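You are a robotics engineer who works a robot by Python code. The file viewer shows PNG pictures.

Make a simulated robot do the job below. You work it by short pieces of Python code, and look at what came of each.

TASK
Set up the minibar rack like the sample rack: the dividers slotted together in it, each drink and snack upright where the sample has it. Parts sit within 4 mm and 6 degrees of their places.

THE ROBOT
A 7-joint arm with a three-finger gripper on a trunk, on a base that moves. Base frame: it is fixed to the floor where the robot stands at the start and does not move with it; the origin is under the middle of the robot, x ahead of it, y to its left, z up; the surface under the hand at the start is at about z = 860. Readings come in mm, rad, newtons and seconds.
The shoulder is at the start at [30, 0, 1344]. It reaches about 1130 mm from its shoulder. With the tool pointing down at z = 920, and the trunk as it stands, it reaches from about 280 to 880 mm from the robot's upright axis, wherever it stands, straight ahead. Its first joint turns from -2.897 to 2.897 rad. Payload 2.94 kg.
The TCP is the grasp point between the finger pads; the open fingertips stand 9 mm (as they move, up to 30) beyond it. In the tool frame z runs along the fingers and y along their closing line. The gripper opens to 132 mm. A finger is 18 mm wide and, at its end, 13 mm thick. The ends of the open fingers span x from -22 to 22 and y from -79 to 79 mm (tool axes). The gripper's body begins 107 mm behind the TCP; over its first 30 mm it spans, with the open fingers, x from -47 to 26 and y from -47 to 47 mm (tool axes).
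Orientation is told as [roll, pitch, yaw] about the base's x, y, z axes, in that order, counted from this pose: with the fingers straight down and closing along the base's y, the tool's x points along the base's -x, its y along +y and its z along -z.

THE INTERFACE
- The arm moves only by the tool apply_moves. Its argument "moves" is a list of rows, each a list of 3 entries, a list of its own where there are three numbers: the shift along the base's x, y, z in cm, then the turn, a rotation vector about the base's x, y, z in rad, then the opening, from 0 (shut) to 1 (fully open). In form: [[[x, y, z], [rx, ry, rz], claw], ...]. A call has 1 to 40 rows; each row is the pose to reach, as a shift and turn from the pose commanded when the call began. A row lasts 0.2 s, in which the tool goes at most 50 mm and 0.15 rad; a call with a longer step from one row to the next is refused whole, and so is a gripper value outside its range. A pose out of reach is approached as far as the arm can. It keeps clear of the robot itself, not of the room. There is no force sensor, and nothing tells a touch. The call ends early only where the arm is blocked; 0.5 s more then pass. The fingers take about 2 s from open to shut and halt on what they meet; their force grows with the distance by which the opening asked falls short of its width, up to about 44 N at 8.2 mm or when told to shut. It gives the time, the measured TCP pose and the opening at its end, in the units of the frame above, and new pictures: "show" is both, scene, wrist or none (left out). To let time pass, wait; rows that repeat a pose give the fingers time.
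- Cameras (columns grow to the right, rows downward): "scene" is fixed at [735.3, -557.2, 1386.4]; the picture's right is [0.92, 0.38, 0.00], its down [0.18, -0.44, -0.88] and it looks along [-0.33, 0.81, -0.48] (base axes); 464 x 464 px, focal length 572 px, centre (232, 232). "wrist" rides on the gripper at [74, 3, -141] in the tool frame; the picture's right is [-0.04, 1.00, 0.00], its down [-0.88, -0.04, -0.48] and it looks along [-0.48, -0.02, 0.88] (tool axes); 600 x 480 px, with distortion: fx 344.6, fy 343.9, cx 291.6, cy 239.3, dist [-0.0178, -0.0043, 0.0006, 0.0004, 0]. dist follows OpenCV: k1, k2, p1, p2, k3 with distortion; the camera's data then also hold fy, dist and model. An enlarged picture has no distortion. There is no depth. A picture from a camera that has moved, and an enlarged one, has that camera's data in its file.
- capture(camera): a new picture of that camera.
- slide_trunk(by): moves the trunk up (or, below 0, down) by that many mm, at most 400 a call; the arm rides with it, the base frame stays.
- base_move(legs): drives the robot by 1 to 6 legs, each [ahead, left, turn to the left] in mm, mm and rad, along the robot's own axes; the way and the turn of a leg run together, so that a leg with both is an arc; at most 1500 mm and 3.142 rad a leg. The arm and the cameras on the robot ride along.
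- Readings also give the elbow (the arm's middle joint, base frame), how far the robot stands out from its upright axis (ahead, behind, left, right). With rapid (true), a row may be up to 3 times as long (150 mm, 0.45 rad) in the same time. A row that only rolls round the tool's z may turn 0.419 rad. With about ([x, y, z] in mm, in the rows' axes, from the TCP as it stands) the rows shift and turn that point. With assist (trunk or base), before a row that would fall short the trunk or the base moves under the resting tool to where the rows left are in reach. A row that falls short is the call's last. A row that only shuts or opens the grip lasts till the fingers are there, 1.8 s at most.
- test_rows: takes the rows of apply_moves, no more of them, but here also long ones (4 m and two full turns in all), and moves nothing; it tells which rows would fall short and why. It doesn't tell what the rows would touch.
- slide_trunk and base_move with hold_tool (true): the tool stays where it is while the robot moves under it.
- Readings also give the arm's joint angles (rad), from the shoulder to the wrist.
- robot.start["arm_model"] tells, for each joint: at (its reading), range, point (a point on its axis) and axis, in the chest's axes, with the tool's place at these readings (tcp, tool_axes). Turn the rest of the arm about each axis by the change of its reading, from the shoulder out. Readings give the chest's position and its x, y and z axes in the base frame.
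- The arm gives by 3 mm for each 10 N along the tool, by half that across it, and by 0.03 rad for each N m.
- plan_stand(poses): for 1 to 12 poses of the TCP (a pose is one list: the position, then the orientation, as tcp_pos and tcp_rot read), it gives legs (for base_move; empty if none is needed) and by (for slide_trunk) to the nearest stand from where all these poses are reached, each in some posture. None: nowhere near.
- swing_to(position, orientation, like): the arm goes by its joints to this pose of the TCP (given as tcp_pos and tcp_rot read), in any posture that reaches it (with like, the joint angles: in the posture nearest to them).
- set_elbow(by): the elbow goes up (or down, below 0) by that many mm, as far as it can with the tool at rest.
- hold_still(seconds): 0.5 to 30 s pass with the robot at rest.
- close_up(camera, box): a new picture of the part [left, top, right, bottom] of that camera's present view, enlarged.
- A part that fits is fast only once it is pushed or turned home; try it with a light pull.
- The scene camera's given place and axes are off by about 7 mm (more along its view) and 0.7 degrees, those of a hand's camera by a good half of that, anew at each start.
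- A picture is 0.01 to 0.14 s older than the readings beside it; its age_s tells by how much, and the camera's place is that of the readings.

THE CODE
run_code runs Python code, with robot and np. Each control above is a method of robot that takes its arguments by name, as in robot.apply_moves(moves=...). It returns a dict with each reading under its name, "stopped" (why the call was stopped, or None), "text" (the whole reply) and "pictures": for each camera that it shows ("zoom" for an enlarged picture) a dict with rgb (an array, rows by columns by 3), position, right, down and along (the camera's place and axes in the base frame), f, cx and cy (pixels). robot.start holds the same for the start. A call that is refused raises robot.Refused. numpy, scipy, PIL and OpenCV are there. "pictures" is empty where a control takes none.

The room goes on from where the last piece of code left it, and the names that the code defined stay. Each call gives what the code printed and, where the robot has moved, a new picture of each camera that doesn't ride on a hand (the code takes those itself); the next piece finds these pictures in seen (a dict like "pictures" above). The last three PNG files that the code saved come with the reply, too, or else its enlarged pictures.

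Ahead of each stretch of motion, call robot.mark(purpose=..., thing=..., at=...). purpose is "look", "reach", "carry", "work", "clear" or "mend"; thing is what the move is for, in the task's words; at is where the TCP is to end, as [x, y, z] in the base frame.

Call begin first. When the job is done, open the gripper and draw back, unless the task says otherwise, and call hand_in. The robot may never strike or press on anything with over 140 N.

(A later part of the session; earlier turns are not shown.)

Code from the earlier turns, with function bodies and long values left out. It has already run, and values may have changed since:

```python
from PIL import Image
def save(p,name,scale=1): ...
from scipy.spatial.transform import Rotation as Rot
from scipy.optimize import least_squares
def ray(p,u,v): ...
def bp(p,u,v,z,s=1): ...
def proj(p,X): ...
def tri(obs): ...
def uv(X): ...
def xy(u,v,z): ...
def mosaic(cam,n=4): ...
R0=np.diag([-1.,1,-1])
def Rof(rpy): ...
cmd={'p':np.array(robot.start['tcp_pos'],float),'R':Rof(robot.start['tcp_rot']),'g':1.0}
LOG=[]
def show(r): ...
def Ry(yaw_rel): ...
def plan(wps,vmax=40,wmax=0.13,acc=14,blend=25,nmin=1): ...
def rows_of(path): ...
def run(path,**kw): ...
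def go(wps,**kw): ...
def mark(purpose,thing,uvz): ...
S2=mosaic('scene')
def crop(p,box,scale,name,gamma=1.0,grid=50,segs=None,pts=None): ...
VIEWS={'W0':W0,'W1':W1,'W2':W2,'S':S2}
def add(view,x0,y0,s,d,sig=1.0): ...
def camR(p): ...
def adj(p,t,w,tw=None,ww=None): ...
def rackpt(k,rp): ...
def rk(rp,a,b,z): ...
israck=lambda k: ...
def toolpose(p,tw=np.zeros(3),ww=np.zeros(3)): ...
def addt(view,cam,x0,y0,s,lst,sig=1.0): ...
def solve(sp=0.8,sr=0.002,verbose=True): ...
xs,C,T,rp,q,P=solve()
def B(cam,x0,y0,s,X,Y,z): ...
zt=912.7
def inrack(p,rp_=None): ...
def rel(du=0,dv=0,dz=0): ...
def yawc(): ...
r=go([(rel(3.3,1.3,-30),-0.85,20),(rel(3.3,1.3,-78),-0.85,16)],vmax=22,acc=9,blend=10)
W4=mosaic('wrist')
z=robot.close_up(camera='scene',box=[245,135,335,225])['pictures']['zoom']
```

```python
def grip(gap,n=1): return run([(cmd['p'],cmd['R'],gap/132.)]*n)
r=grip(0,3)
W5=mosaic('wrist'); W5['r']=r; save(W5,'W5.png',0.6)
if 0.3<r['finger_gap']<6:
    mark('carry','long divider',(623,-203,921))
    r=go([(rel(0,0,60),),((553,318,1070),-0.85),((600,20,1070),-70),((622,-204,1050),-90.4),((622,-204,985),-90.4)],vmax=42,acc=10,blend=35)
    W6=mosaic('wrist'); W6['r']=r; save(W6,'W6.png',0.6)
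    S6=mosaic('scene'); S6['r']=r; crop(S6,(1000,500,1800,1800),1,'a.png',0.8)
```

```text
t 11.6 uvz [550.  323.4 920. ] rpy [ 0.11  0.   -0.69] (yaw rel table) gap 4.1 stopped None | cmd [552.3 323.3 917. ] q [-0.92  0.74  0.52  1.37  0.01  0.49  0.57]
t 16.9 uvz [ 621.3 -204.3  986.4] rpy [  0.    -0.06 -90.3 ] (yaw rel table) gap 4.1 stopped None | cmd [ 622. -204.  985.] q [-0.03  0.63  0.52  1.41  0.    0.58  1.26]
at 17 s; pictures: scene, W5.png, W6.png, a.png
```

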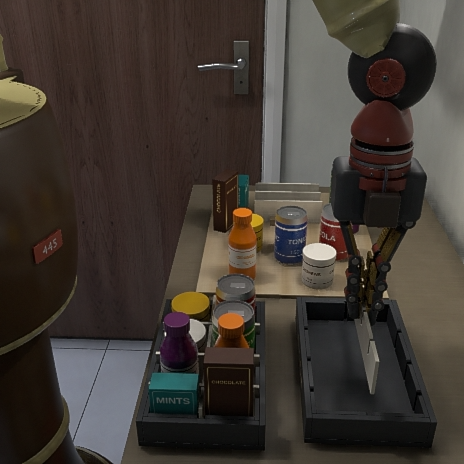

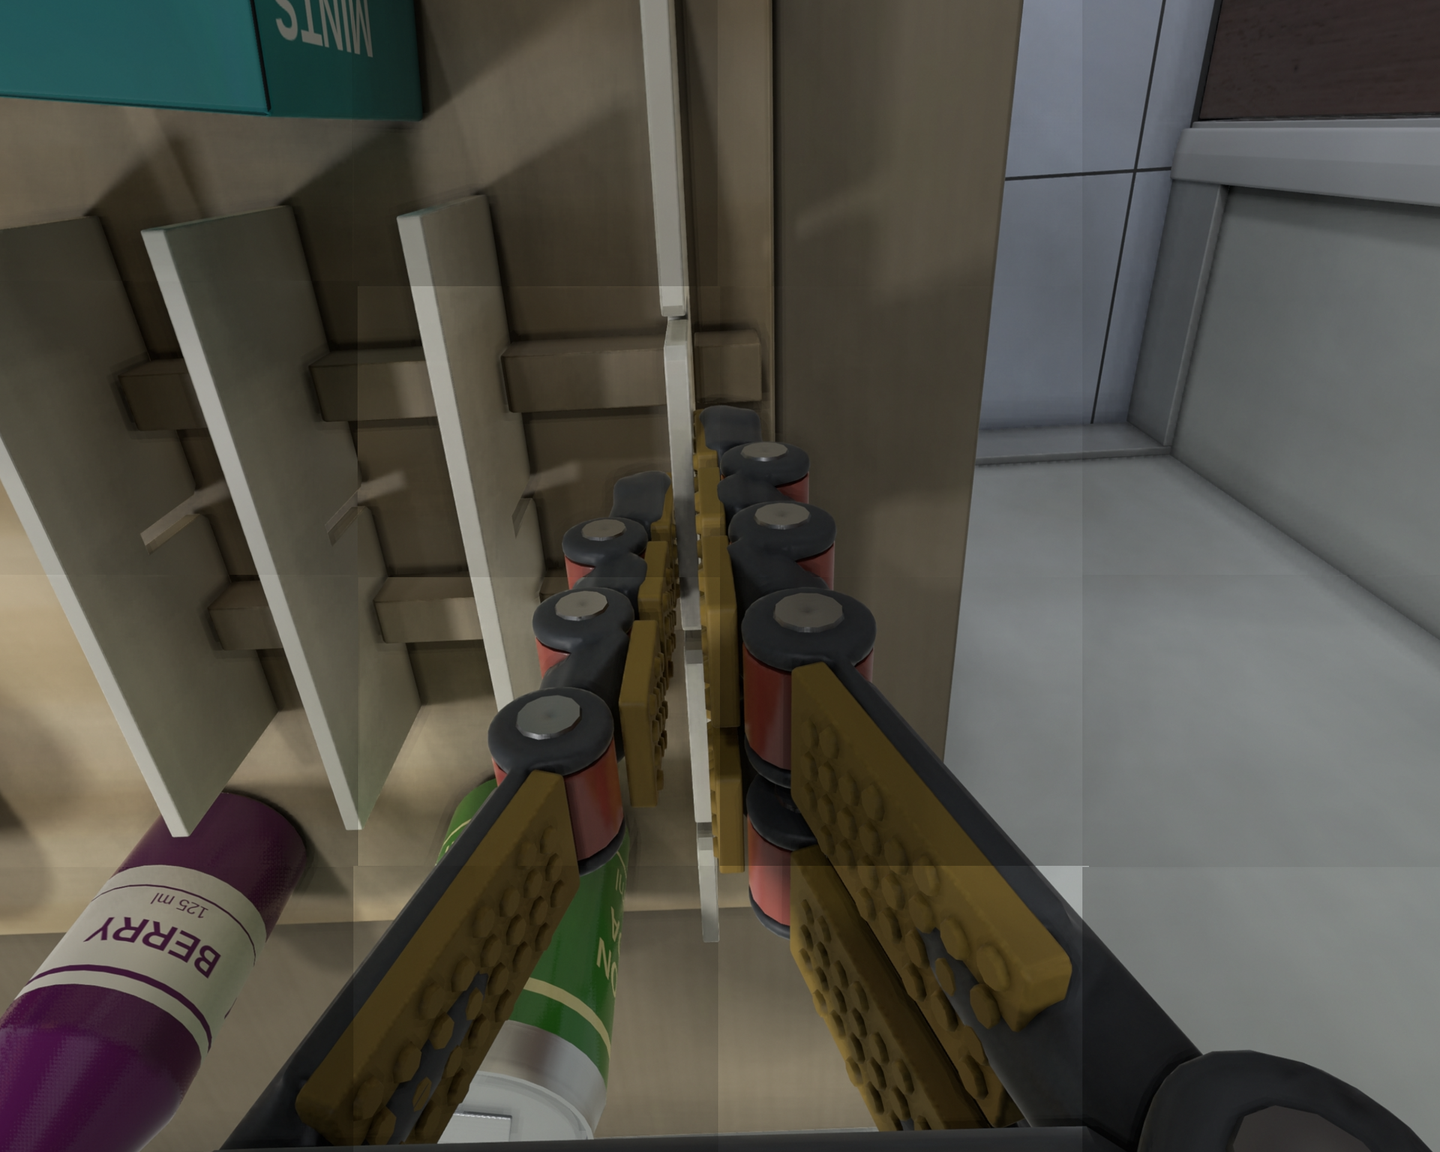

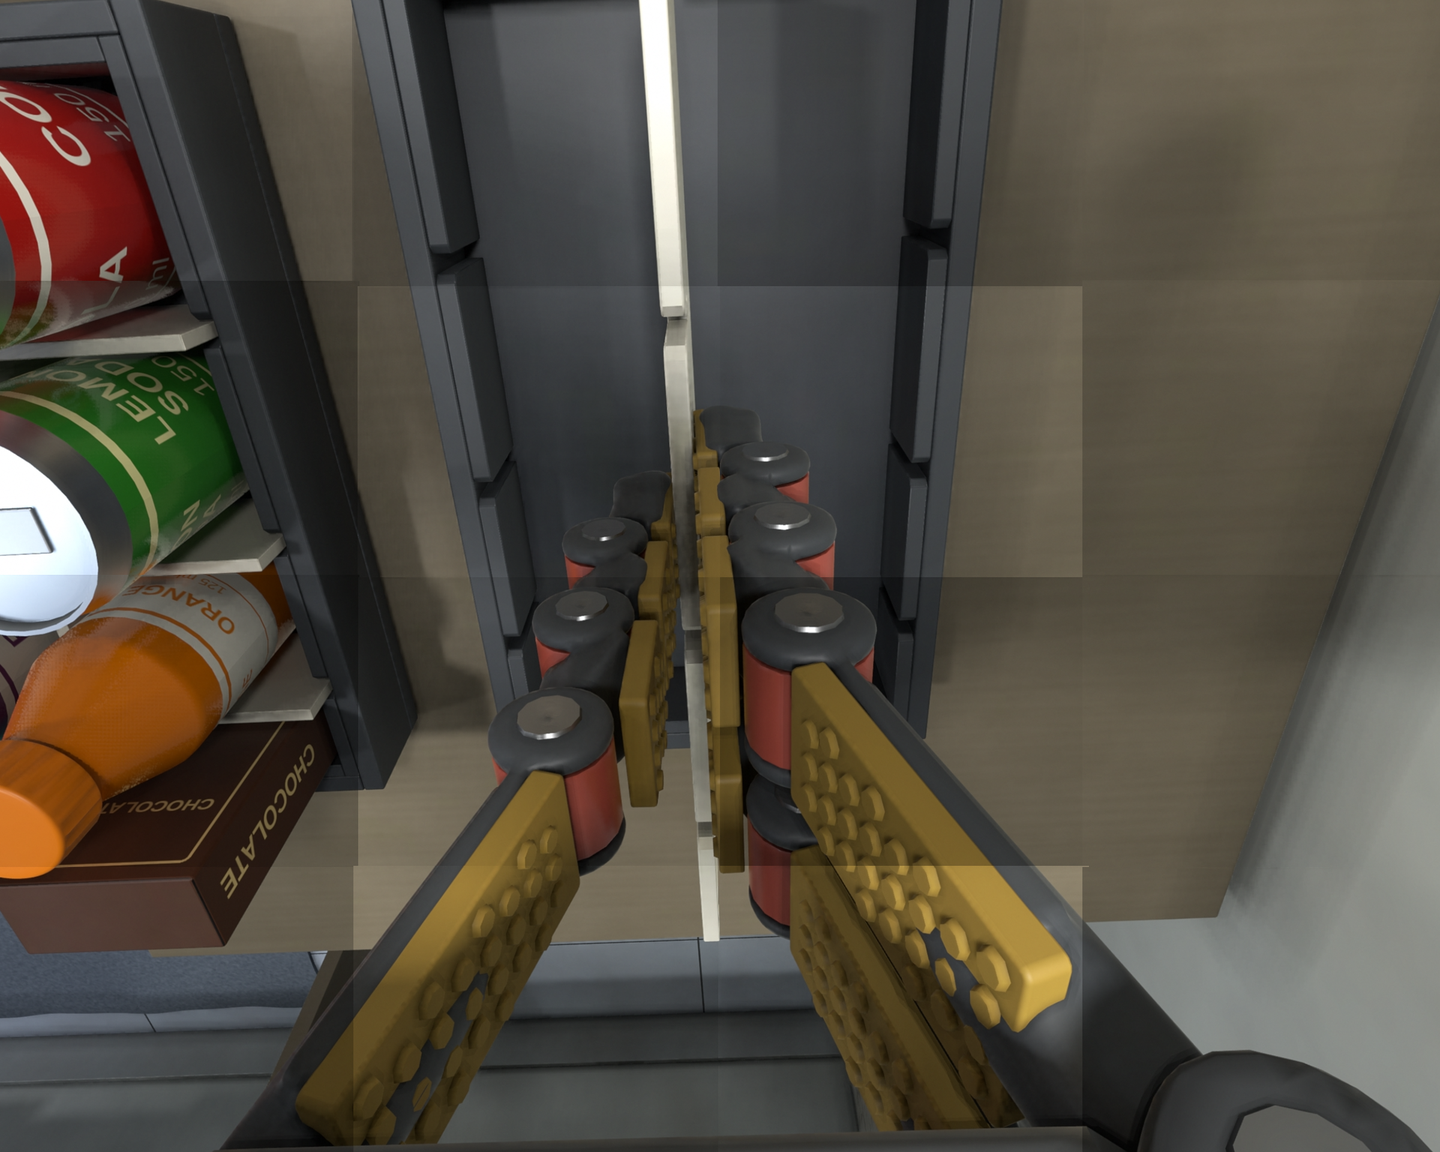

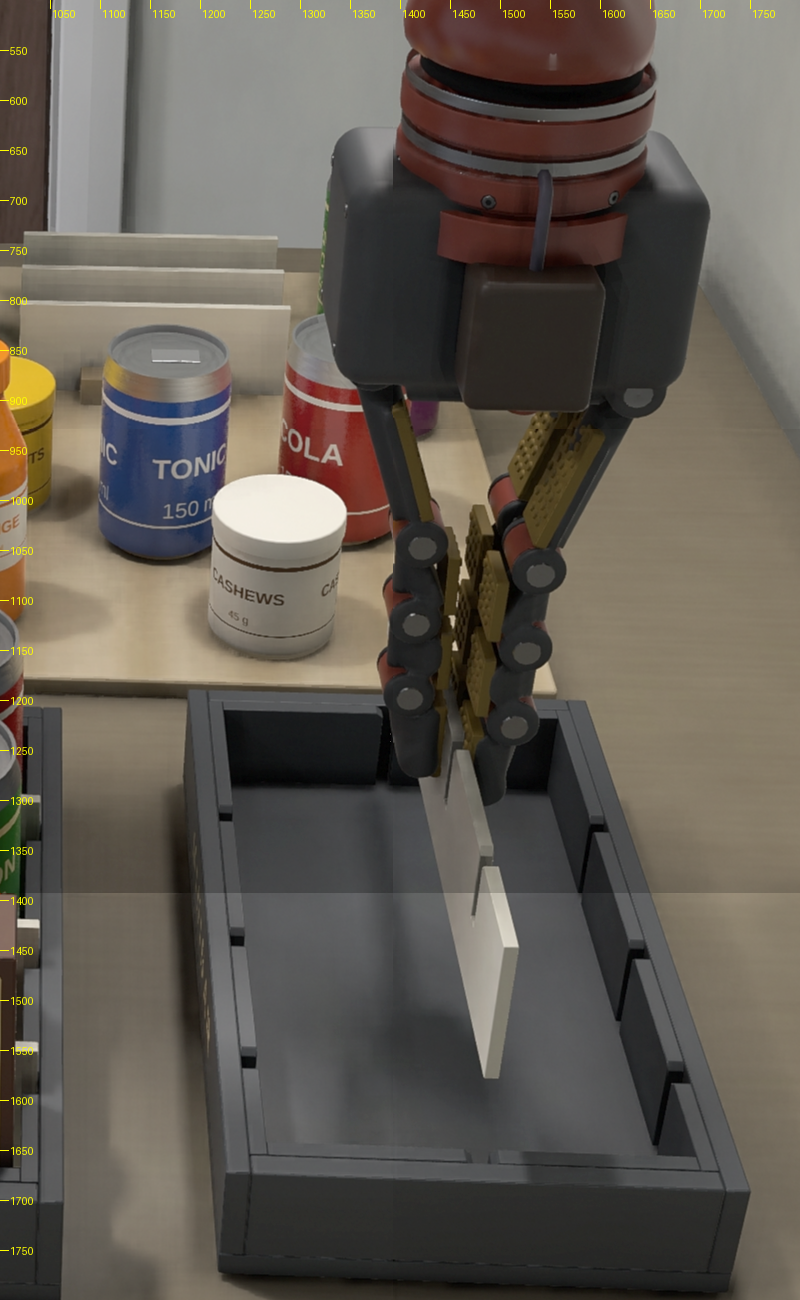

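```python
im=Image.new('RGB',(1400,1400))
im.paste(crop(W6,(690,370,840,520),3,None,0.55,grid=20),(0,0))
im.paste(crop(W6,(1480,330,1630,480),3,None,0.55,grid=20),(460,0))
im.paste(crop(W6,(760,740,910,890),3,None,0.55,grid=20),(920,0))
im.paste(crop(W6,(1450,720,1600,870),3,None,0.55,grid=20),(0,460))
im.paste(crop(W6,(790,1010,940,1160),3,None,0.55,grid=20),(460,460))
im.paste(crop(W6,(1430,990,1580,1140),3,None,0.55,grid=20),(920,460))
im.paste(crop(W6,(1050,470,1200,620),3,None,1.2,grid=20),(0,920))
im.paste(crop(W6,(1100,1000,1250,1150),3,None,1,grid=20),(460,920))
im.paste(crop(W6,(1100,1440,1250,1590),3,None,1,grid=20),(920,920))
im.save('a.png')
Z6=robot.close_up(camera='scene',box=[335,322,412,399])['pictures']['zoom']; save(Z6,'b.png',3)
```

```text
at 17 s; pictures: a.png, b.png
```

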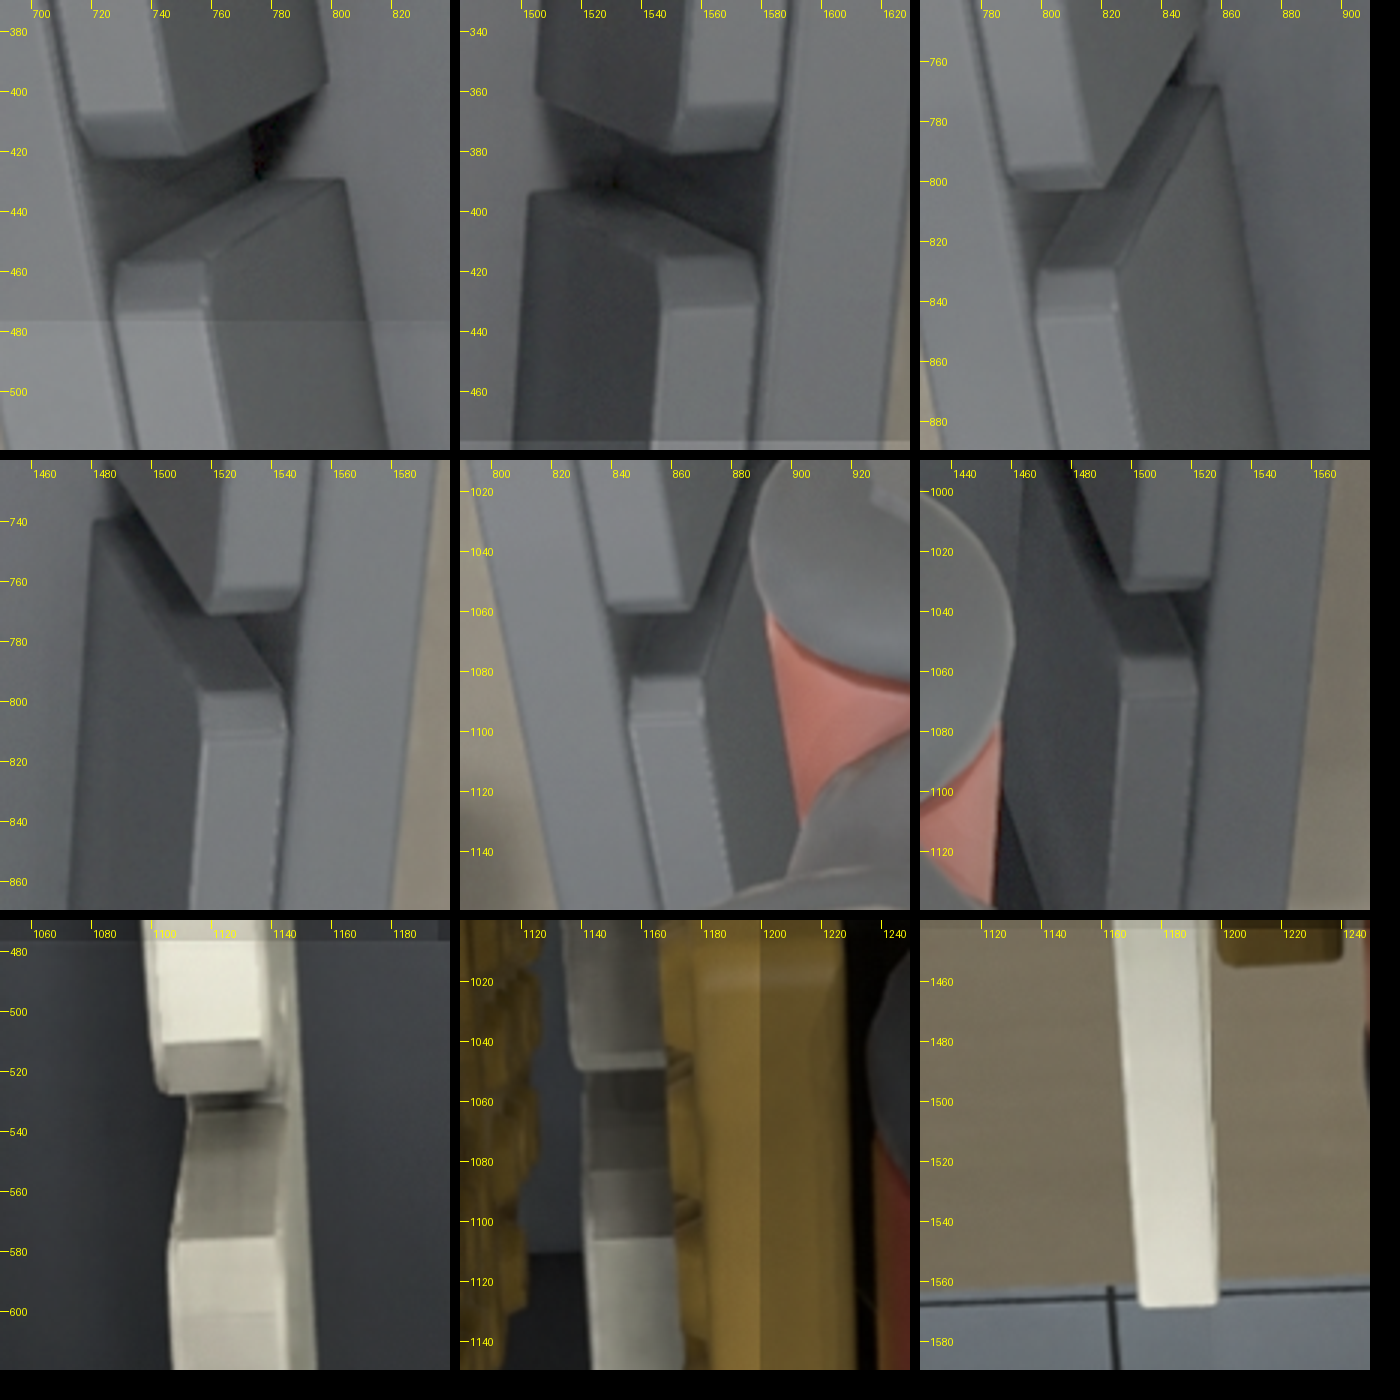

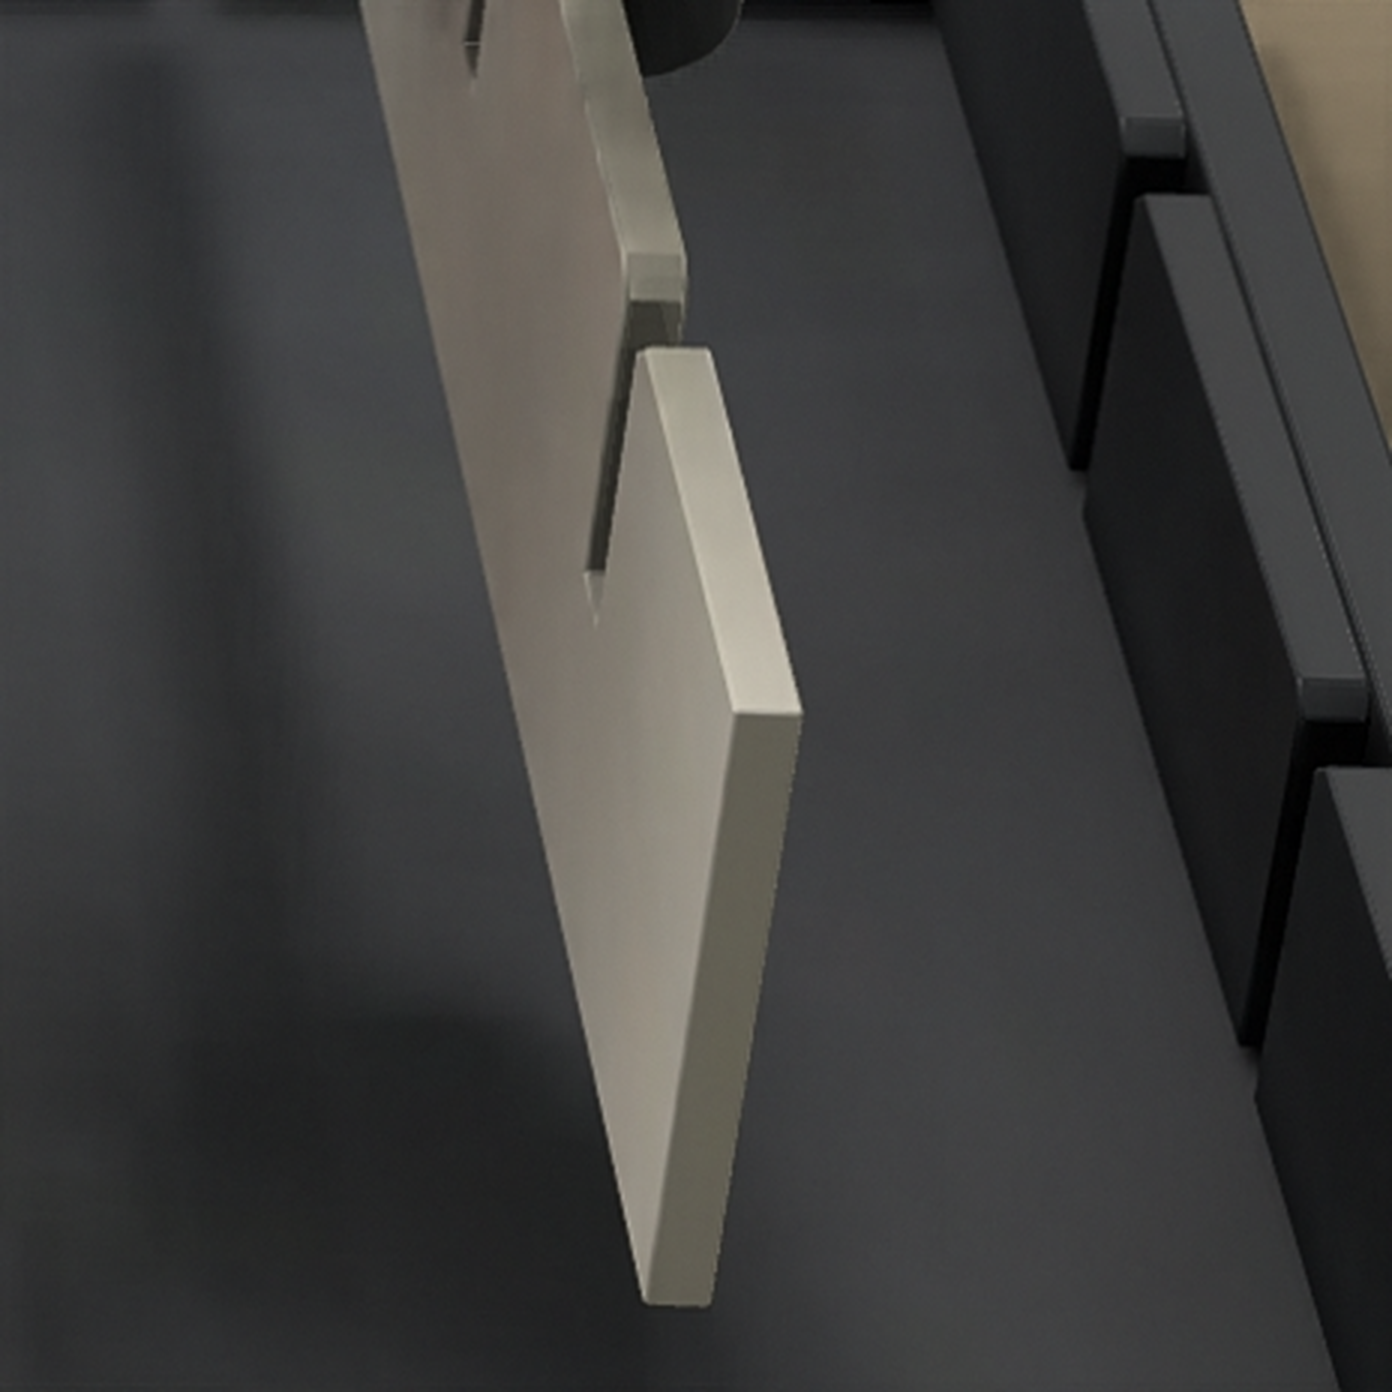

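```python
GB=[-69.9,-17.9,43.0]
_rackpt=rackpt
def rackpt(k,rp):
    if k[0]=='G':  # G_a3f t / floor: 'Ga3ft'
        su=-1 if k[1]=='a' else 1; g=GB[int(k[2])-1]*rp[5]/114.1; sg=1 if k[3]=='f' else -1
        a=su*(rp[4]-rp[6]-rp[7])
        return rk(rp,a,g+sg*4.5,rp[3]) if k[4]=='t' else rk(rp,a,g+sg*2.5,rp[3]-rp[8])
    return _rackpt(k,rp)
israck=lambda k: k[0]=='G' or (len(k)==4 and k[0] in 'OMIFB' and k[1]=='_')
VIEWS['W6']=W6
add('W6',690,370,3,dict(Ga3ft=(167,109),Ga3nt=(205,307),Ga3fb=(329,82),Ga3nb=(345,178)))
add('W6',1480,330,3,dict(Gb3ft=(226,106),Gb3nt=(202,308),Gb3fb=(75,95),Gb3nb=(68,190)))
add('W6',760,740,3,dict(Ga2ft=(174,164),Ga2nt=(197,312),Ga2nb=(299,86)))
add('W6',1450,720,3,dict(Gb2ft=(218,129),Gb2nt=(203,276),Gb2nb=(93,60)))
add('W6',790,1010,3,dict(Ga1ft=(223,136),Ga1nt=(243,250)))
add('W6',1430,990,3,dict(Gb1ft=(215,119),Gb1nt=(203,236)))
add('W1',540,260,2,dict(Gb1nt=(616,1262),Gb1ft=(686,1259),Gb2nt=(1020,1244),Gb2ft=(1088,1241),Gb1nb=(671,1165),Gb1fb=(707,1163),Gb2nb=(1047,1149),Gb2fb=(1082,1147)))
add('W1',1100,260,2,dict(Gb3nt=(372,1223),Gb3ft=(443,1220),Gb3nb=(370,1129),Gb3fb=(406,1128),Ga3nt=(366,222),Ga3ft=(452,217)))
add('W6',0,0,0.6,dict(SO_bn=(380,788),T_bn=(1217,917)),2)
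def zs(z,s,X,Y,M=None):  # pixel of a scene close-up -> pixel of the scene mosaic
    M=S2 if M is None else M
    x=((X+0.5)/s-z['cx'])/z['f']; y=((Y+0.5)/s-z['cy'])/z['f']
    return x*M['f']+M['cx']-0.5,y*M['f']+M['cy']-0.5
add('S',0,0,1,{k:zs(Z6,3,*v) for k,v in dict(Gb3ft=(1123,118),Gb3nt=(1142,196),Gb2ft=(1298,679),Gb2nt=(1323,768),Gb3fb=(1070,469),Gb2fb=(1240,1044)).items()})
xs,C,T,rp,q,P=solve()
def px(x0,y0,s,X,Y): return (x0+(X+0.5)/s-0.5,y0+(Y+0.5)/s-0.5)
def fitdiv(obs,lines,x0,extra,prior=None):
    # divider frame: a across, b along, z up (0 = top edge); pose in rack frame
    def tf(x,p):
        Rr=Rot.from_rotvec(x[3:6]/1000); w=Rr.apply(p)+x[:3]; return rk(rp,w[0],w[1],w[2])
    def res(x):
        out=[]
        for cam,fn,pp,sg in obs: out+=list((proj(cam,tf(x,np.array(fn(x[6:]),float)))[0]-pp)/sg)
        for cam,p1,p2,pp,sg in lines:
            a,b=proj(cam,[tf(x,np.array(p1(x[6:]),float)),tf(x,np.array(p2(x[6:]),float))]); d=(b-a)/np.linalg.norm(b-a); e=np.array(pp)-a; out.append((e[0]*d[1]-e[1]*d[0])/sg)
        if prior: out+=prior(x)
        return np.array(out)
    s=least_squares(res,np.array(list(x0)+list(extra),float),x_scale='jac'); sd=np.sqrt(np.diag(np.linalg.pinv(s.jac.T@s.jac)))
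    print('res',np.round(s.fun,1)); print('pos',s.x[:3],sd[:3],'rot mrad',s.x[3:6],sd[3:6],'extra',s.x[6:],sd[6:]); return s.x
cw,cs=C['W6'],C['S']
# extras: half length, height, chamfer half mouth
obs=[(cw,lambda e:(0,GB[2]+e[2],0),px(1050,470,3,210,120),1),(cw,lambda e:(0,GB[2]-e[2],0),px(1050,470,3,226,318),1),
 (cw,lambda e:(0,GB[1]+e[2],0),px(1100,1000,3,161,132),1.5),(cw,lambda e:(0,GB[1]-e[2],0),px(1100,1000,3,174,319),1.5),
 (cw,lambda e:(0,-e[0],0),px(1100,1440,3,258,386.5),1),
 (cs,lambda e:(0,-e[0],0),zs(Z6,3,768,713),0.7),(cs,lambda e:(0,-e[0],-e[1]),zs(Z6,3,677.5,1304.5),0.7),(cs,lambda e:(0,GB[0]+e[2],0),zs(Z6,3,653.5,253),0.7),(cs,lambda e:(0,GB[0]-e[2],0),zs(Z6,3,677,348),0.7)]
lines=[(cw,lambda e:(0,50,0),lambda e:(0,100,0),px(0,0,0.6,656,0),2),(cs,lambda e:(-2,-100,-e[1]),lambda e:(-2,0,-e[1]),zs(Z6,3,360,0),0.7)]
xd=fitdiv(obs,lines,[0,0,980,0,0,0],[106.5,46,4.5])
def ptool(k): print(k,'tool',uv(T[k][0]),np.degrees(Rot.from_matrix(T[k][1]@R0).as_euler('xyz'))-[0,0,20],'in rack',inrack(uv(T[k][0])))
ptool('W6')
```

```text
rms 0.6406091264423898
 big 72 ('S', 'm1') [1.7 0.6]
 big 109 ('W6', 'Ga3ft') [2.1  1.01]
 big 113 ('W6', 'Gb3ft') [-2.17  0.87]
 big 124 ('W6', 'Ga1nt') [0.05 2.56]
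 big 141 ('W6', 'SO_bn') [2.02 1.52]
 big 169 ('W3', 'W') [ 0.54 -1.81]
 big 177 ('W3', 'W') [-2.67 -0.56]
 big 179 ('W3', 'W') [2.92 0.4 ]
 big 180 ('W3', 'W') [ 3.83 -1.72]
 big 182 ('W3', 'W') [-3.03  1.27]
mount [ 1.84  0.24 10.09  4.53 -1.91  6.3 ] [0.21 0.4  0.67 1.39 1.26 1.17]
scene [-6.96  3.16  4.64 -3.64 -6.9   3.27] [1.02 1.08 1.43 0.94 1.15 1.05]
W0 [-0.28  0.26  0.56 -0.17 -2.79 -0.41]
W1 [-0.57  0.17  0.07  1.45  2.12 -0.73]
W2 [-0.3   0.19  1.31 -0.22 -0.29  1.49]
W3 [ 0.18 -1.26 -0.94 -0.41 -0.23 -0.55]
W6 [ 1.46  0.38 -0.76 -2.05  0.38 -0.17]
rack [622.52, -203.41, -0.01, 899.54, 70.78, 113.96, 6.75, 4.99, 31.21, 39.33] yaw deg -0.43344852313199134 [0.54 0.5  0.   0.93 0.14 0.2  0.08 0.07 0.18 0.24]
{'sx': np.float64(17.1), 'sy': np.float64(-45.4), 'sz1': np.float64(-159.0), 'sz2': np.float64(-118.9), 'xt': np.float64(9.7), 'xf': np.float64(22.7), 'd': np.float64(13.7), 'zo': np.float64(-18.5), 'z26': np.float64(2.8), 'p1': np.float64(26.9), 'p2': np.float64(26.6), 'tip26': np.float64(29.6), 'tipo': np.float64(8.3), 'e': np.float64(0.2)}
res [ 1.4 -0.4  0.5  5.9  0.6 -0.1 -0.2 -8.9  1.3  0.1 -0.7  0.   0.  -0.  -0.4  1.3 -1.9 -5.2 -2.1 -0. ]
pos [ -1.97  -1.98 978.74] [0.05 0.1  0.28] rot mrad [ 2.4  -2.21  1.14] [3.29 3.67 0.71] extra [107.01  45.8    3.47] [0.21 0.33 0.06]
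W6 tool [ 620.48 -204.66  984.98] [  0.14  -0.06 -90.34] in rack [ -2.04  -1.26 984.98]
at 17 s; pictures: none, as the robot has not moved
```

```python
obs=[(cw,lambda e:(0,GB[2]+e[2],0),px(1050,470,3,210,120),1),(cw,lambda e:(0,GB[2]-e[2]+e[3],-e[3]),px(1050,470,3,226,318),1),(cw,lambda e:(0,GB[2]+e[2]-e[3],-e[3]),px(1050,470,3,215,173),1),(cw,lambda e:(0,GB[2]-e[2],0),px(1050,470,3,228,391),2),
 (cw,lambda e:(0,GB[1]+e[2],0),px(1100,1000,3,161,132),1.5),(cw,lambda e:(0,GB[1]-e[2]+e[3],-e[3]),px(1100,1000,3,174,319),1.5),
 (cw,lambda e:(0,-e[0],0),px(1100,1440,3,258,386.5),1),
 (cs,lambda e:(0,-e[0],0),zs(Z6,3,768,713),0.7),(cs,lambda e:(0,-e[0],-e[1]),zs(Z6,3,677.5,1304.5),0.7),(cs,lambda e:(0,GB[0]+e[2],0),zs(Z6,3,653.5,253),0.7),(cs,lambda e:(0,GB[0]-e[2],0),zs(Z6,3,677,348),0.7),(cs,lambda e:(0,GB[0]+e[2]-e[3],-e[3]),zs(Z6,3,655,300),0.7)]
xd=fitdiv(obs,lines,[0,0,980,0,0,0],[106.5,46,4.5,2])
```

```text
res [  0.7   1.4   0.5   4.9   0.7  -1.5   0.2   1.2   0.4   2.   -0.3 -11.9   1.    0.6  -0.9  -0.5  -0.5   0.1  -0.3  -0.4  -0.4  -0.5  -0.4  -2.4  -2.6   0.6]
pos [ -2.    -2.85 979.58] [0.04 0.09 0.27] rot mrad [ 9.45 -2.81  1.06] [3.25 3.63 0.65] extra [106.12  46.27   4.39   1.73] [0.2  0.33 0.08 0.1 ]
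at 17 s; pictures: none, as the robot has not moved
```

```python
obs[5]=(cw,lambda e:(0,GB[1]-e[2],0),px(1100,1000,3,174,319),1.5)
obs.append((cw,lambda e:(0,GB[1]-e[2]+e[3],-e[3]),px(1100,1000,3,172,248),1.5))
xd=fitdiv(obs,lines,[0,0,980,0,0,0],[106.5,46,4.5,2])
```

```text
res [ 0.7 -0.   0.3 -0.3  0.9 -0.6  0.2  0.2  0.4  0.7  0.   0.1  1.1  0.3 -0.9 -0.2 -0.3  0.  -0.5  0.3 -0.6  0.  -0.4  0.4 -0.   0.4 -2.6  0.2]
pos [ -2.01  -2.81 979.16] [0.04 0.09 0.25] rot mrad [ 5.96 -2.78  1.23] [3.15 3.64 0.65] extra [106.18  46.01   4.37   2.01] [0.2  0.32 0.07 0.09]
at 17 s; pictures: none, as the robot has not moved
```

```python
r=go([(rel(2.0,2.8,-30.5),-90.46)],vmax=12,acc=6)
W7=mosaic('wrist'); W7['r']=r
Z7=robot.close_up(camera='scene',box=[328,350,405,427])['pictures']['zoom']; save(Z7,'b.png',3)
def camcal(p): return adj(p,xs[0:3],xs[3:6]/1000)
def panels(p,cam,keys,name,half=50,sc=3,gamma=0.55,cols=4,ptsf=None):
    n=len(keys); w=2*half*sc+6; im=Image.new('RGB',(cols*w,((n+cols-1)//cols)*w)); org=[]
    for i,k in enumerate(keys):
        c=np.round(proj(cam,k)[0]).astype(int); x0,y0=c[0]-half,c[1]-half; org.append((int(x0),int(y0)))
        im.paste(crop(p,(x0,y0,x0+2*half,y0+2*half),sc,None,gamma,grid=0,pts=ptsf),((i%cols)*w,(i//cols)*w))
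    im.save(name); return org,w
GK=[f'G{s}{i}{e}{l}' for s in 'ab' for i in '123' for e in 'fn' for l in 'tb']
c7=camcal(W7)
print(panels(W7,c7,[rk(rp,s*57,g,rp[3]-6) for s in (-1,1) for g in GB],'a.png',half=75,cols=3,ptsf=proj(c7,[rackpt(k,rp) for k in GK])))
```

```text
t 18.1 uvz [ 623.4 -200.4  957.3] rpy [  0.    -0.06 -90.3 ] (yaw rel table) gap 4.1 stopped None | cmd [ 624.  -201.2  954.5] q [-0.04  0.68  0.53  1.38  0.    0.55  1.26]
([(779, 1086), (727, 816), (649, 410), (1435, 1059), (1458, 783), (1493, 367)], 456)
at 18 s; pictures: scene, b.png, a.png
```

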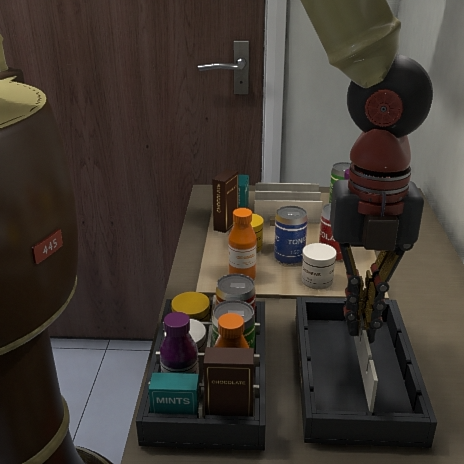

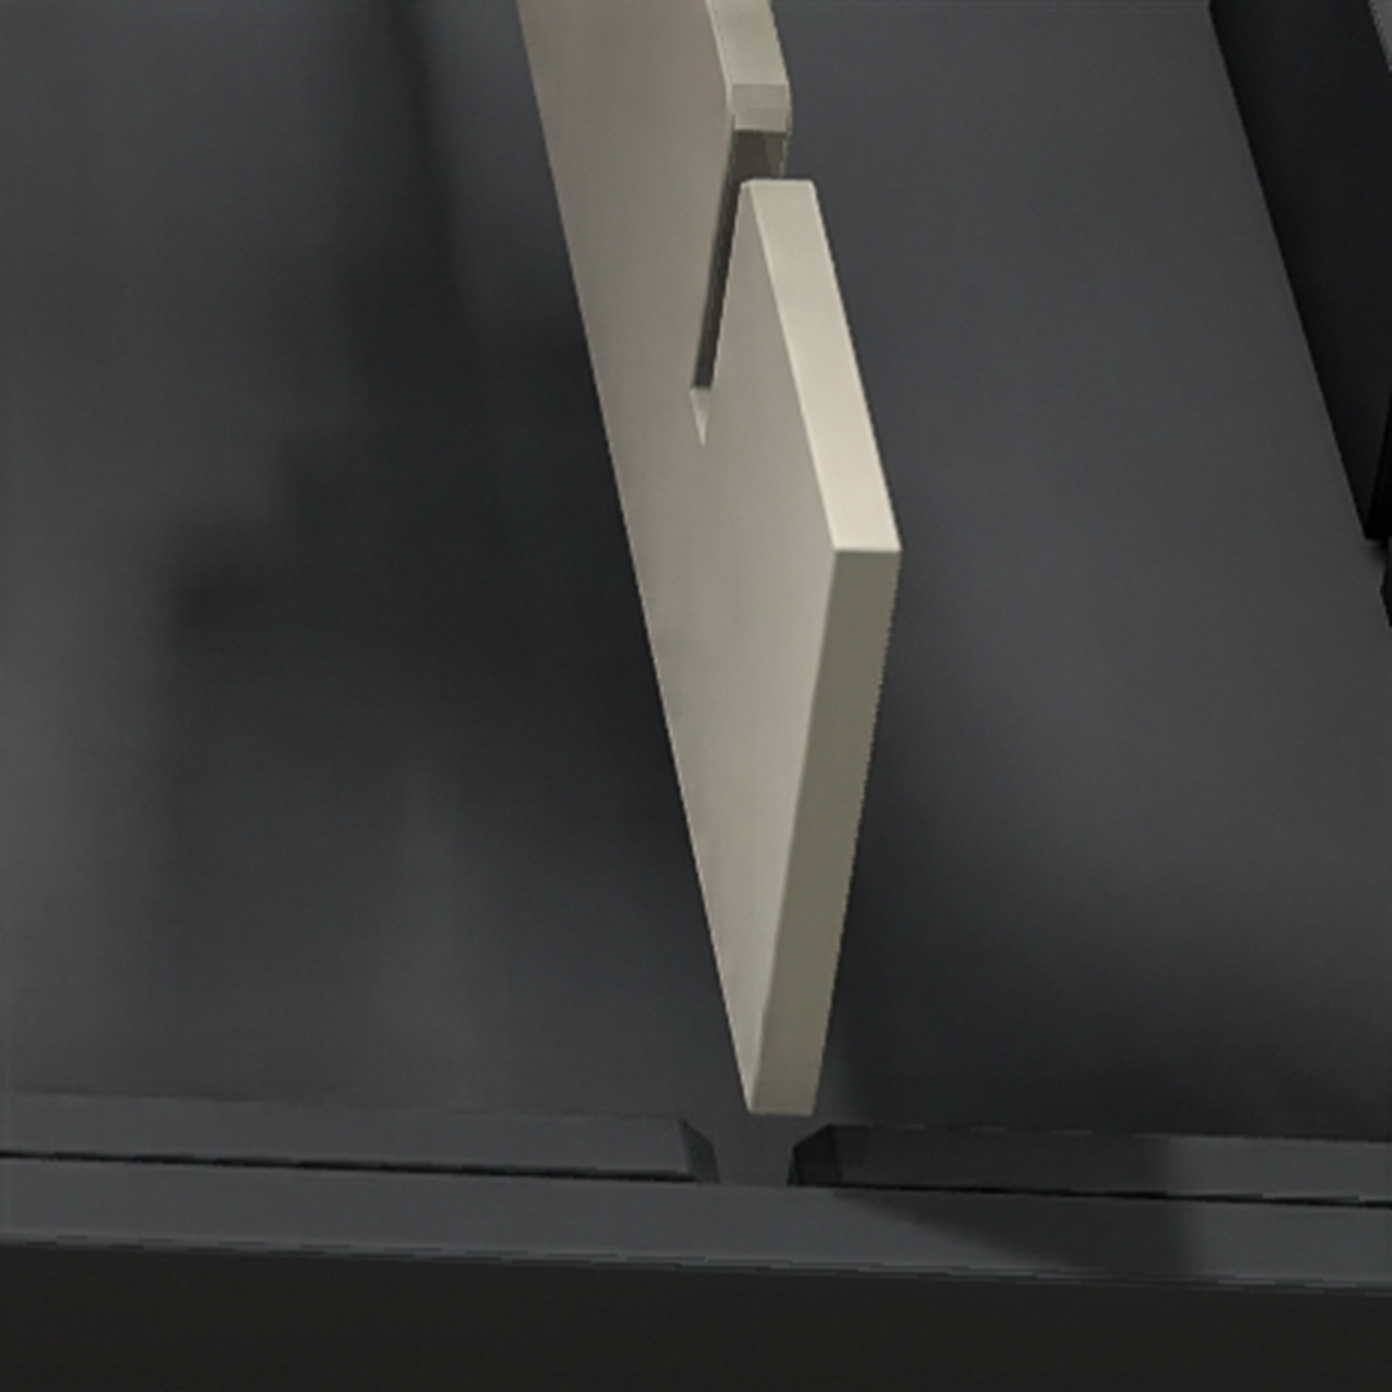

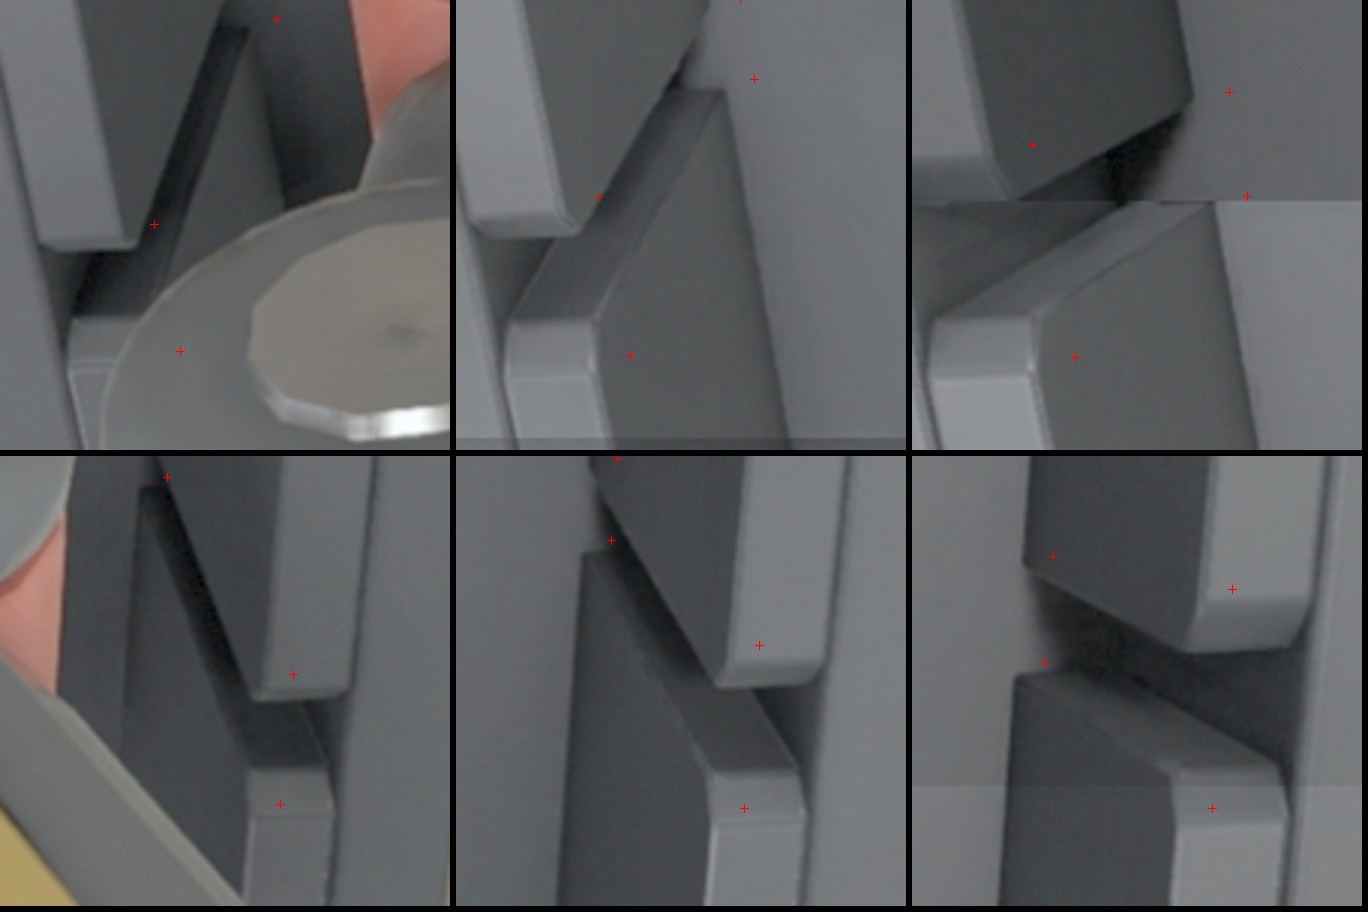

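```python
def locate(p,pts,name,verbose=True):
    def cam(x): return adj(p,xs[0:3],xs[3:6]/1000,x[:3],x[3:]/1000)
    def res(x):
        c=cam(x); return np.concatenate([(proj(c,[X for X,_ in pts])-np.array([a for _,a in pts])).ravel(),x[:3]/1.0,x[3:]/2.0])
    s=least_squares(res,np.zeros(6),loss='soft_l1',f_scale=1.5)
    C[name]=cam(s.x); T[name]=toolpose(p,s.x[:3],s.x[3:]/1000)
    if verbose: print('corr',s.x,'rms',np.sqrt((res(s.x)[:-6]**2).mean()),'max',np.abs(res(s.x)[:-6]).max()); ptool(name)
    return C[name]
def gp(org,d,sc=3): return [(rackpt(k,rp),px(org[0],org[1],sc,*v)) for k,v in d.items()]
pts=gp((779,1086),dict(Ga1ft=(121,237),Ga1nb=(249,29)))+gp((727,816),dict(Ga2ft=(99,212),Ga2nt=(138,373),Ga2nb=(266,90)))+gp((649,410),dict(Ga3ft=(75,155),Ga3nt=(118,375),Ga3fb=(281,99)))+gp((1435,1059),dict(Gb1ft=(263,232),Gb1nt=(250,362),Gb1nb=(139,32)))+gp((1458,783),dict(Gb2ft=(272,207),Gb2nt=(257,369),Gb2nb=(128,98)))+gp((1493,367),dict(Gb3ft=(288,148),Gb3nt=(266,370),Gb3fb=(111,107),Gb3nb=(103,220)))
c7=locate(W7,pts,'W7')
obsW=[o for o in obs if o[0] is cw]
obs7=[(c7,)+o[1:] for o in obsW]+[(cs,lambda e:(0,-e[0],0),zs(Z7,3,868,550.5),0.7),(cs,lambda e:(0,-e[0],-e[1]),zs(Z7,3,780.5,1113.5),0.7),(cs,lambda e:(0,GB[0]+e[2],0),zs(Z7,3,759,85),0.7),(cs,lambda e:(0,GB[0]-e[2],0),zs(Z7,3,780.5,181),0.7),(cs,lambda e:(0,GB[0]+e[2]-e[3],-e[3]),zs(Z7,3,761,131),0.7)]
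lines7=[(c7,)+lines[0][1:],(cs,lines[1][1],lines[1][2],zs(Z7,3,518,0),0.7)]
xd=fitdiv(obs7,lines7,[0,0,950,0,0,0],[106.5,46,4.5,2])
for nm,a in [('groove L',(681,1121)),('groove R',(836,1125)),('seam',(600,1172))]: print(nm,inrack(uv(bp(cs,*zs(Z7,3,*a),rp[3]))))
```

```text
corr [ 1.47  1.08 -0.95 -2.85 -1.08  0.96] rms 0.623546984545494 max 1.6911491652830364
W7 tool [ 622.97 -201.38  955.83] [  0.14  -0.08 -90.34] in rack [  0.43   2.03 955.83]
res [ 0.7  0.   0.3 -0.3  0.9 -0.5  0.2  0.3  0.2  0.5 -0.1 -0.   0.6  0.2 -0.2  0.3 -0.6 -0.1 -0.1 -0.  -0.5  0.1 -0.2  0.  -0.6  0.3 -2.5  0. ]
pos [  0.44   0.45 949.9 ] [0.04 0.09 0.26] rot mrad [ 4.98 -1.41  0.77] [3.27 3.71 0.66] extra [106.17  45.89   4.38   2.01] [0.2  0.34 0.07 0.09]
groove L [  -4.55 -102.56  899.54]
groove R [   4.88 -102.44  899.54]
seam [ -10.1  -106.95  899.54]
at 18 s; pictures: none, as the robot has not moved
```

```python
r=go([(rel(-0.4,-0.4,-3),),(rel(-0.4,-0.4,-13),)],vmax=5,acc=3,blend=0)
Z8=robot.close_up(camera='scene',box=[328,350,405,427])['pictures']['zoom']; save(Z8,'b.png',2)
z=robot.close_up(camera='scene',box=[310,285,387,362])['pictures']['zoom']; save(z,'a.png',2)
print(proj(cs,[rk(rp,0,-106.2,949.9-13)]),zs(Z8,2,0,0))
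```

```text
t 19.3 uvz [ 623.4 -200.   943.1] rpy [  0.    -0.17 -90.3 ] (yaw rel table) gap 4.1 stopped None | cmd [ 623.6 -201.6  941.5] q [-0.04  0.7   0.53  1.37 -0.    0.53  1.27]
[[1497.76 1559.  ]] (1313.1552134075619, 1401.1707318487588)
at 19 s; pictures: scene, b.png, a.png
```

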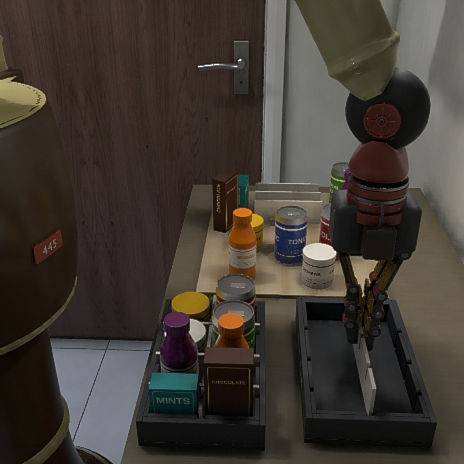

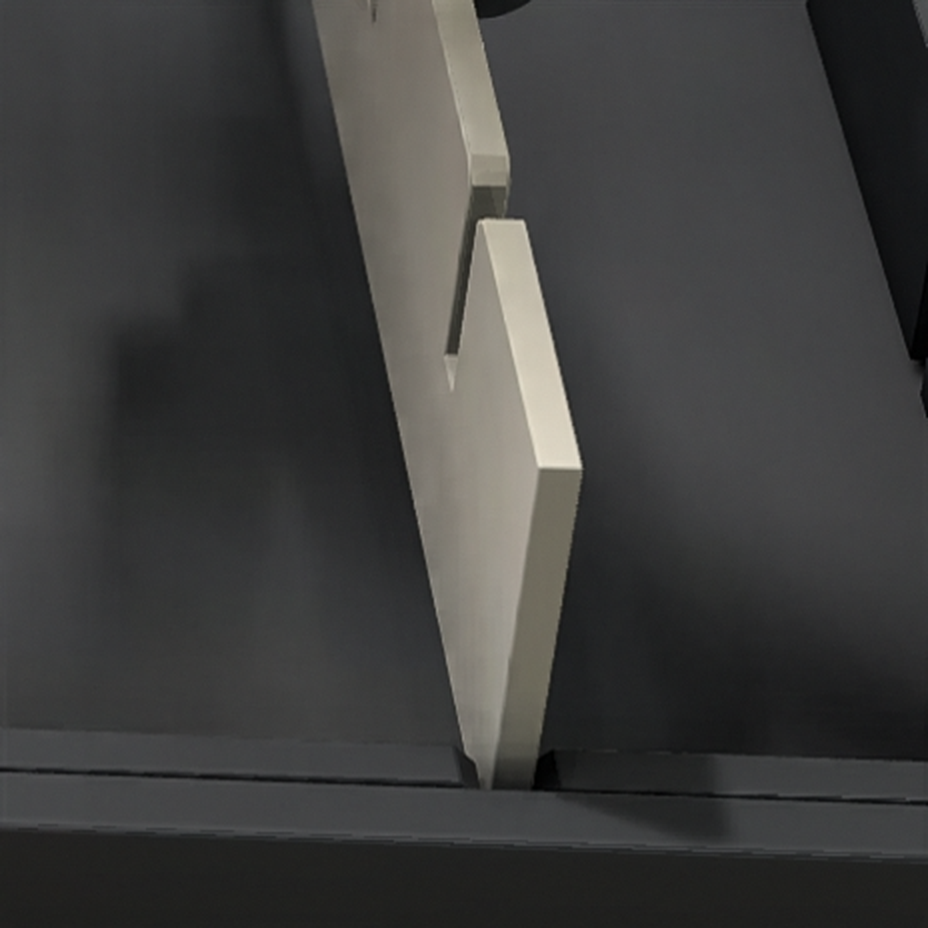

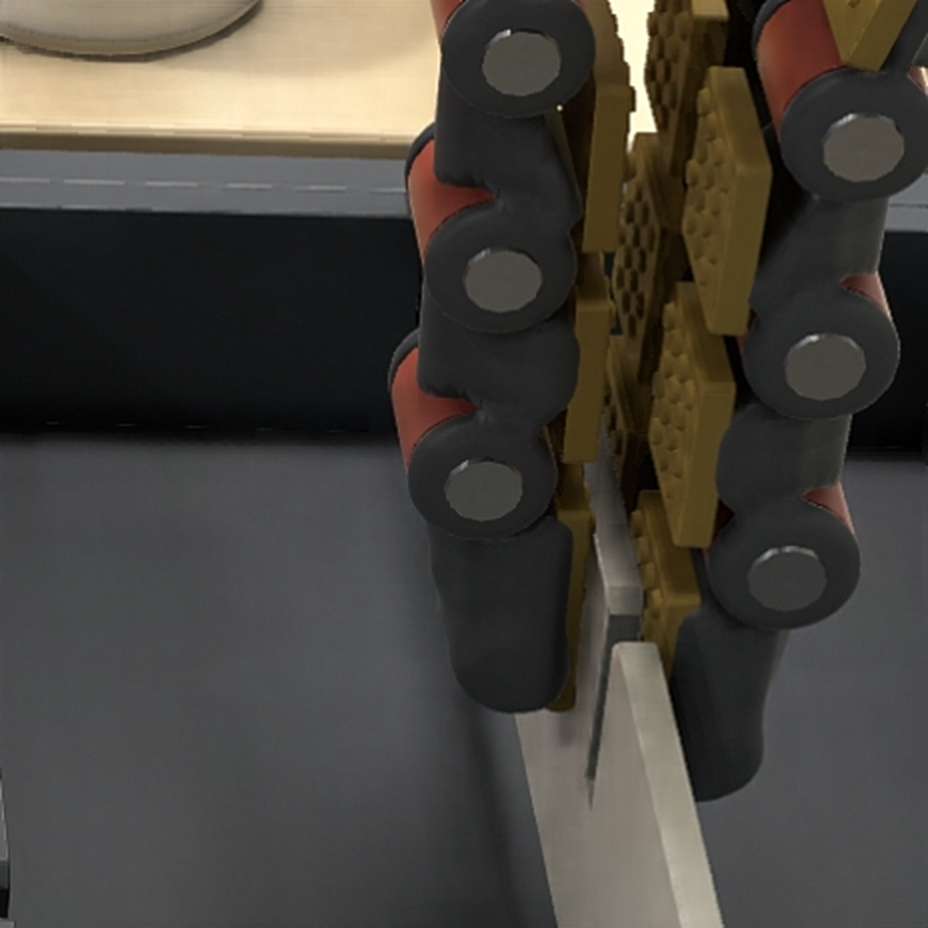

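```python
r=go([(rel(-0.3,0,-25),)],vmax=7,acc=3,blend=0)
Z9=robot.close_up(camera='scene',box=[328,350,405,427])['pictures']['zoom']; save(Z9,'b.png',2)
W9=mosaic('wrist'); W9['r']=r; save(W9,'W9.png',0.6)
def zinv(z,s,p):
    x=(p[0]+0.5-S2['cx'])/S2['f']; y=(p[1]+0.5-S2['cy'])/S2['f']; return np.array([(x*z['f']+z['cx'])*s-0.5,(y*z['f']+z['cy'])*s-0.5])
print('expected top end if seated',zinv(Z9,2,proj(cs,[rk(rp,0,-106.2,rp[3]-rp[8]+46)])[0]),' 1 mm higher',zinv(Z9,2,proj(cs,[rk(rp,0,-106.2,rp[3]-rp[8]+47)])[0]))
```

```text
t 20.7 uvz [ 623.1 -201.9  920.8] rpy [  0.11  -0.06 -90.3 ] (yaw rel table) gap 4.1 stopped None | cmd [ 623.3 -201.6  916.5] q [-0.04  0.74  0.54  1.34  0.    0.51  1.26]
expected top end if seated [528.   660.94]  1 mm higher [529.23 652.86]
at 21 s; pictures: scene, b.png, W9.png
```

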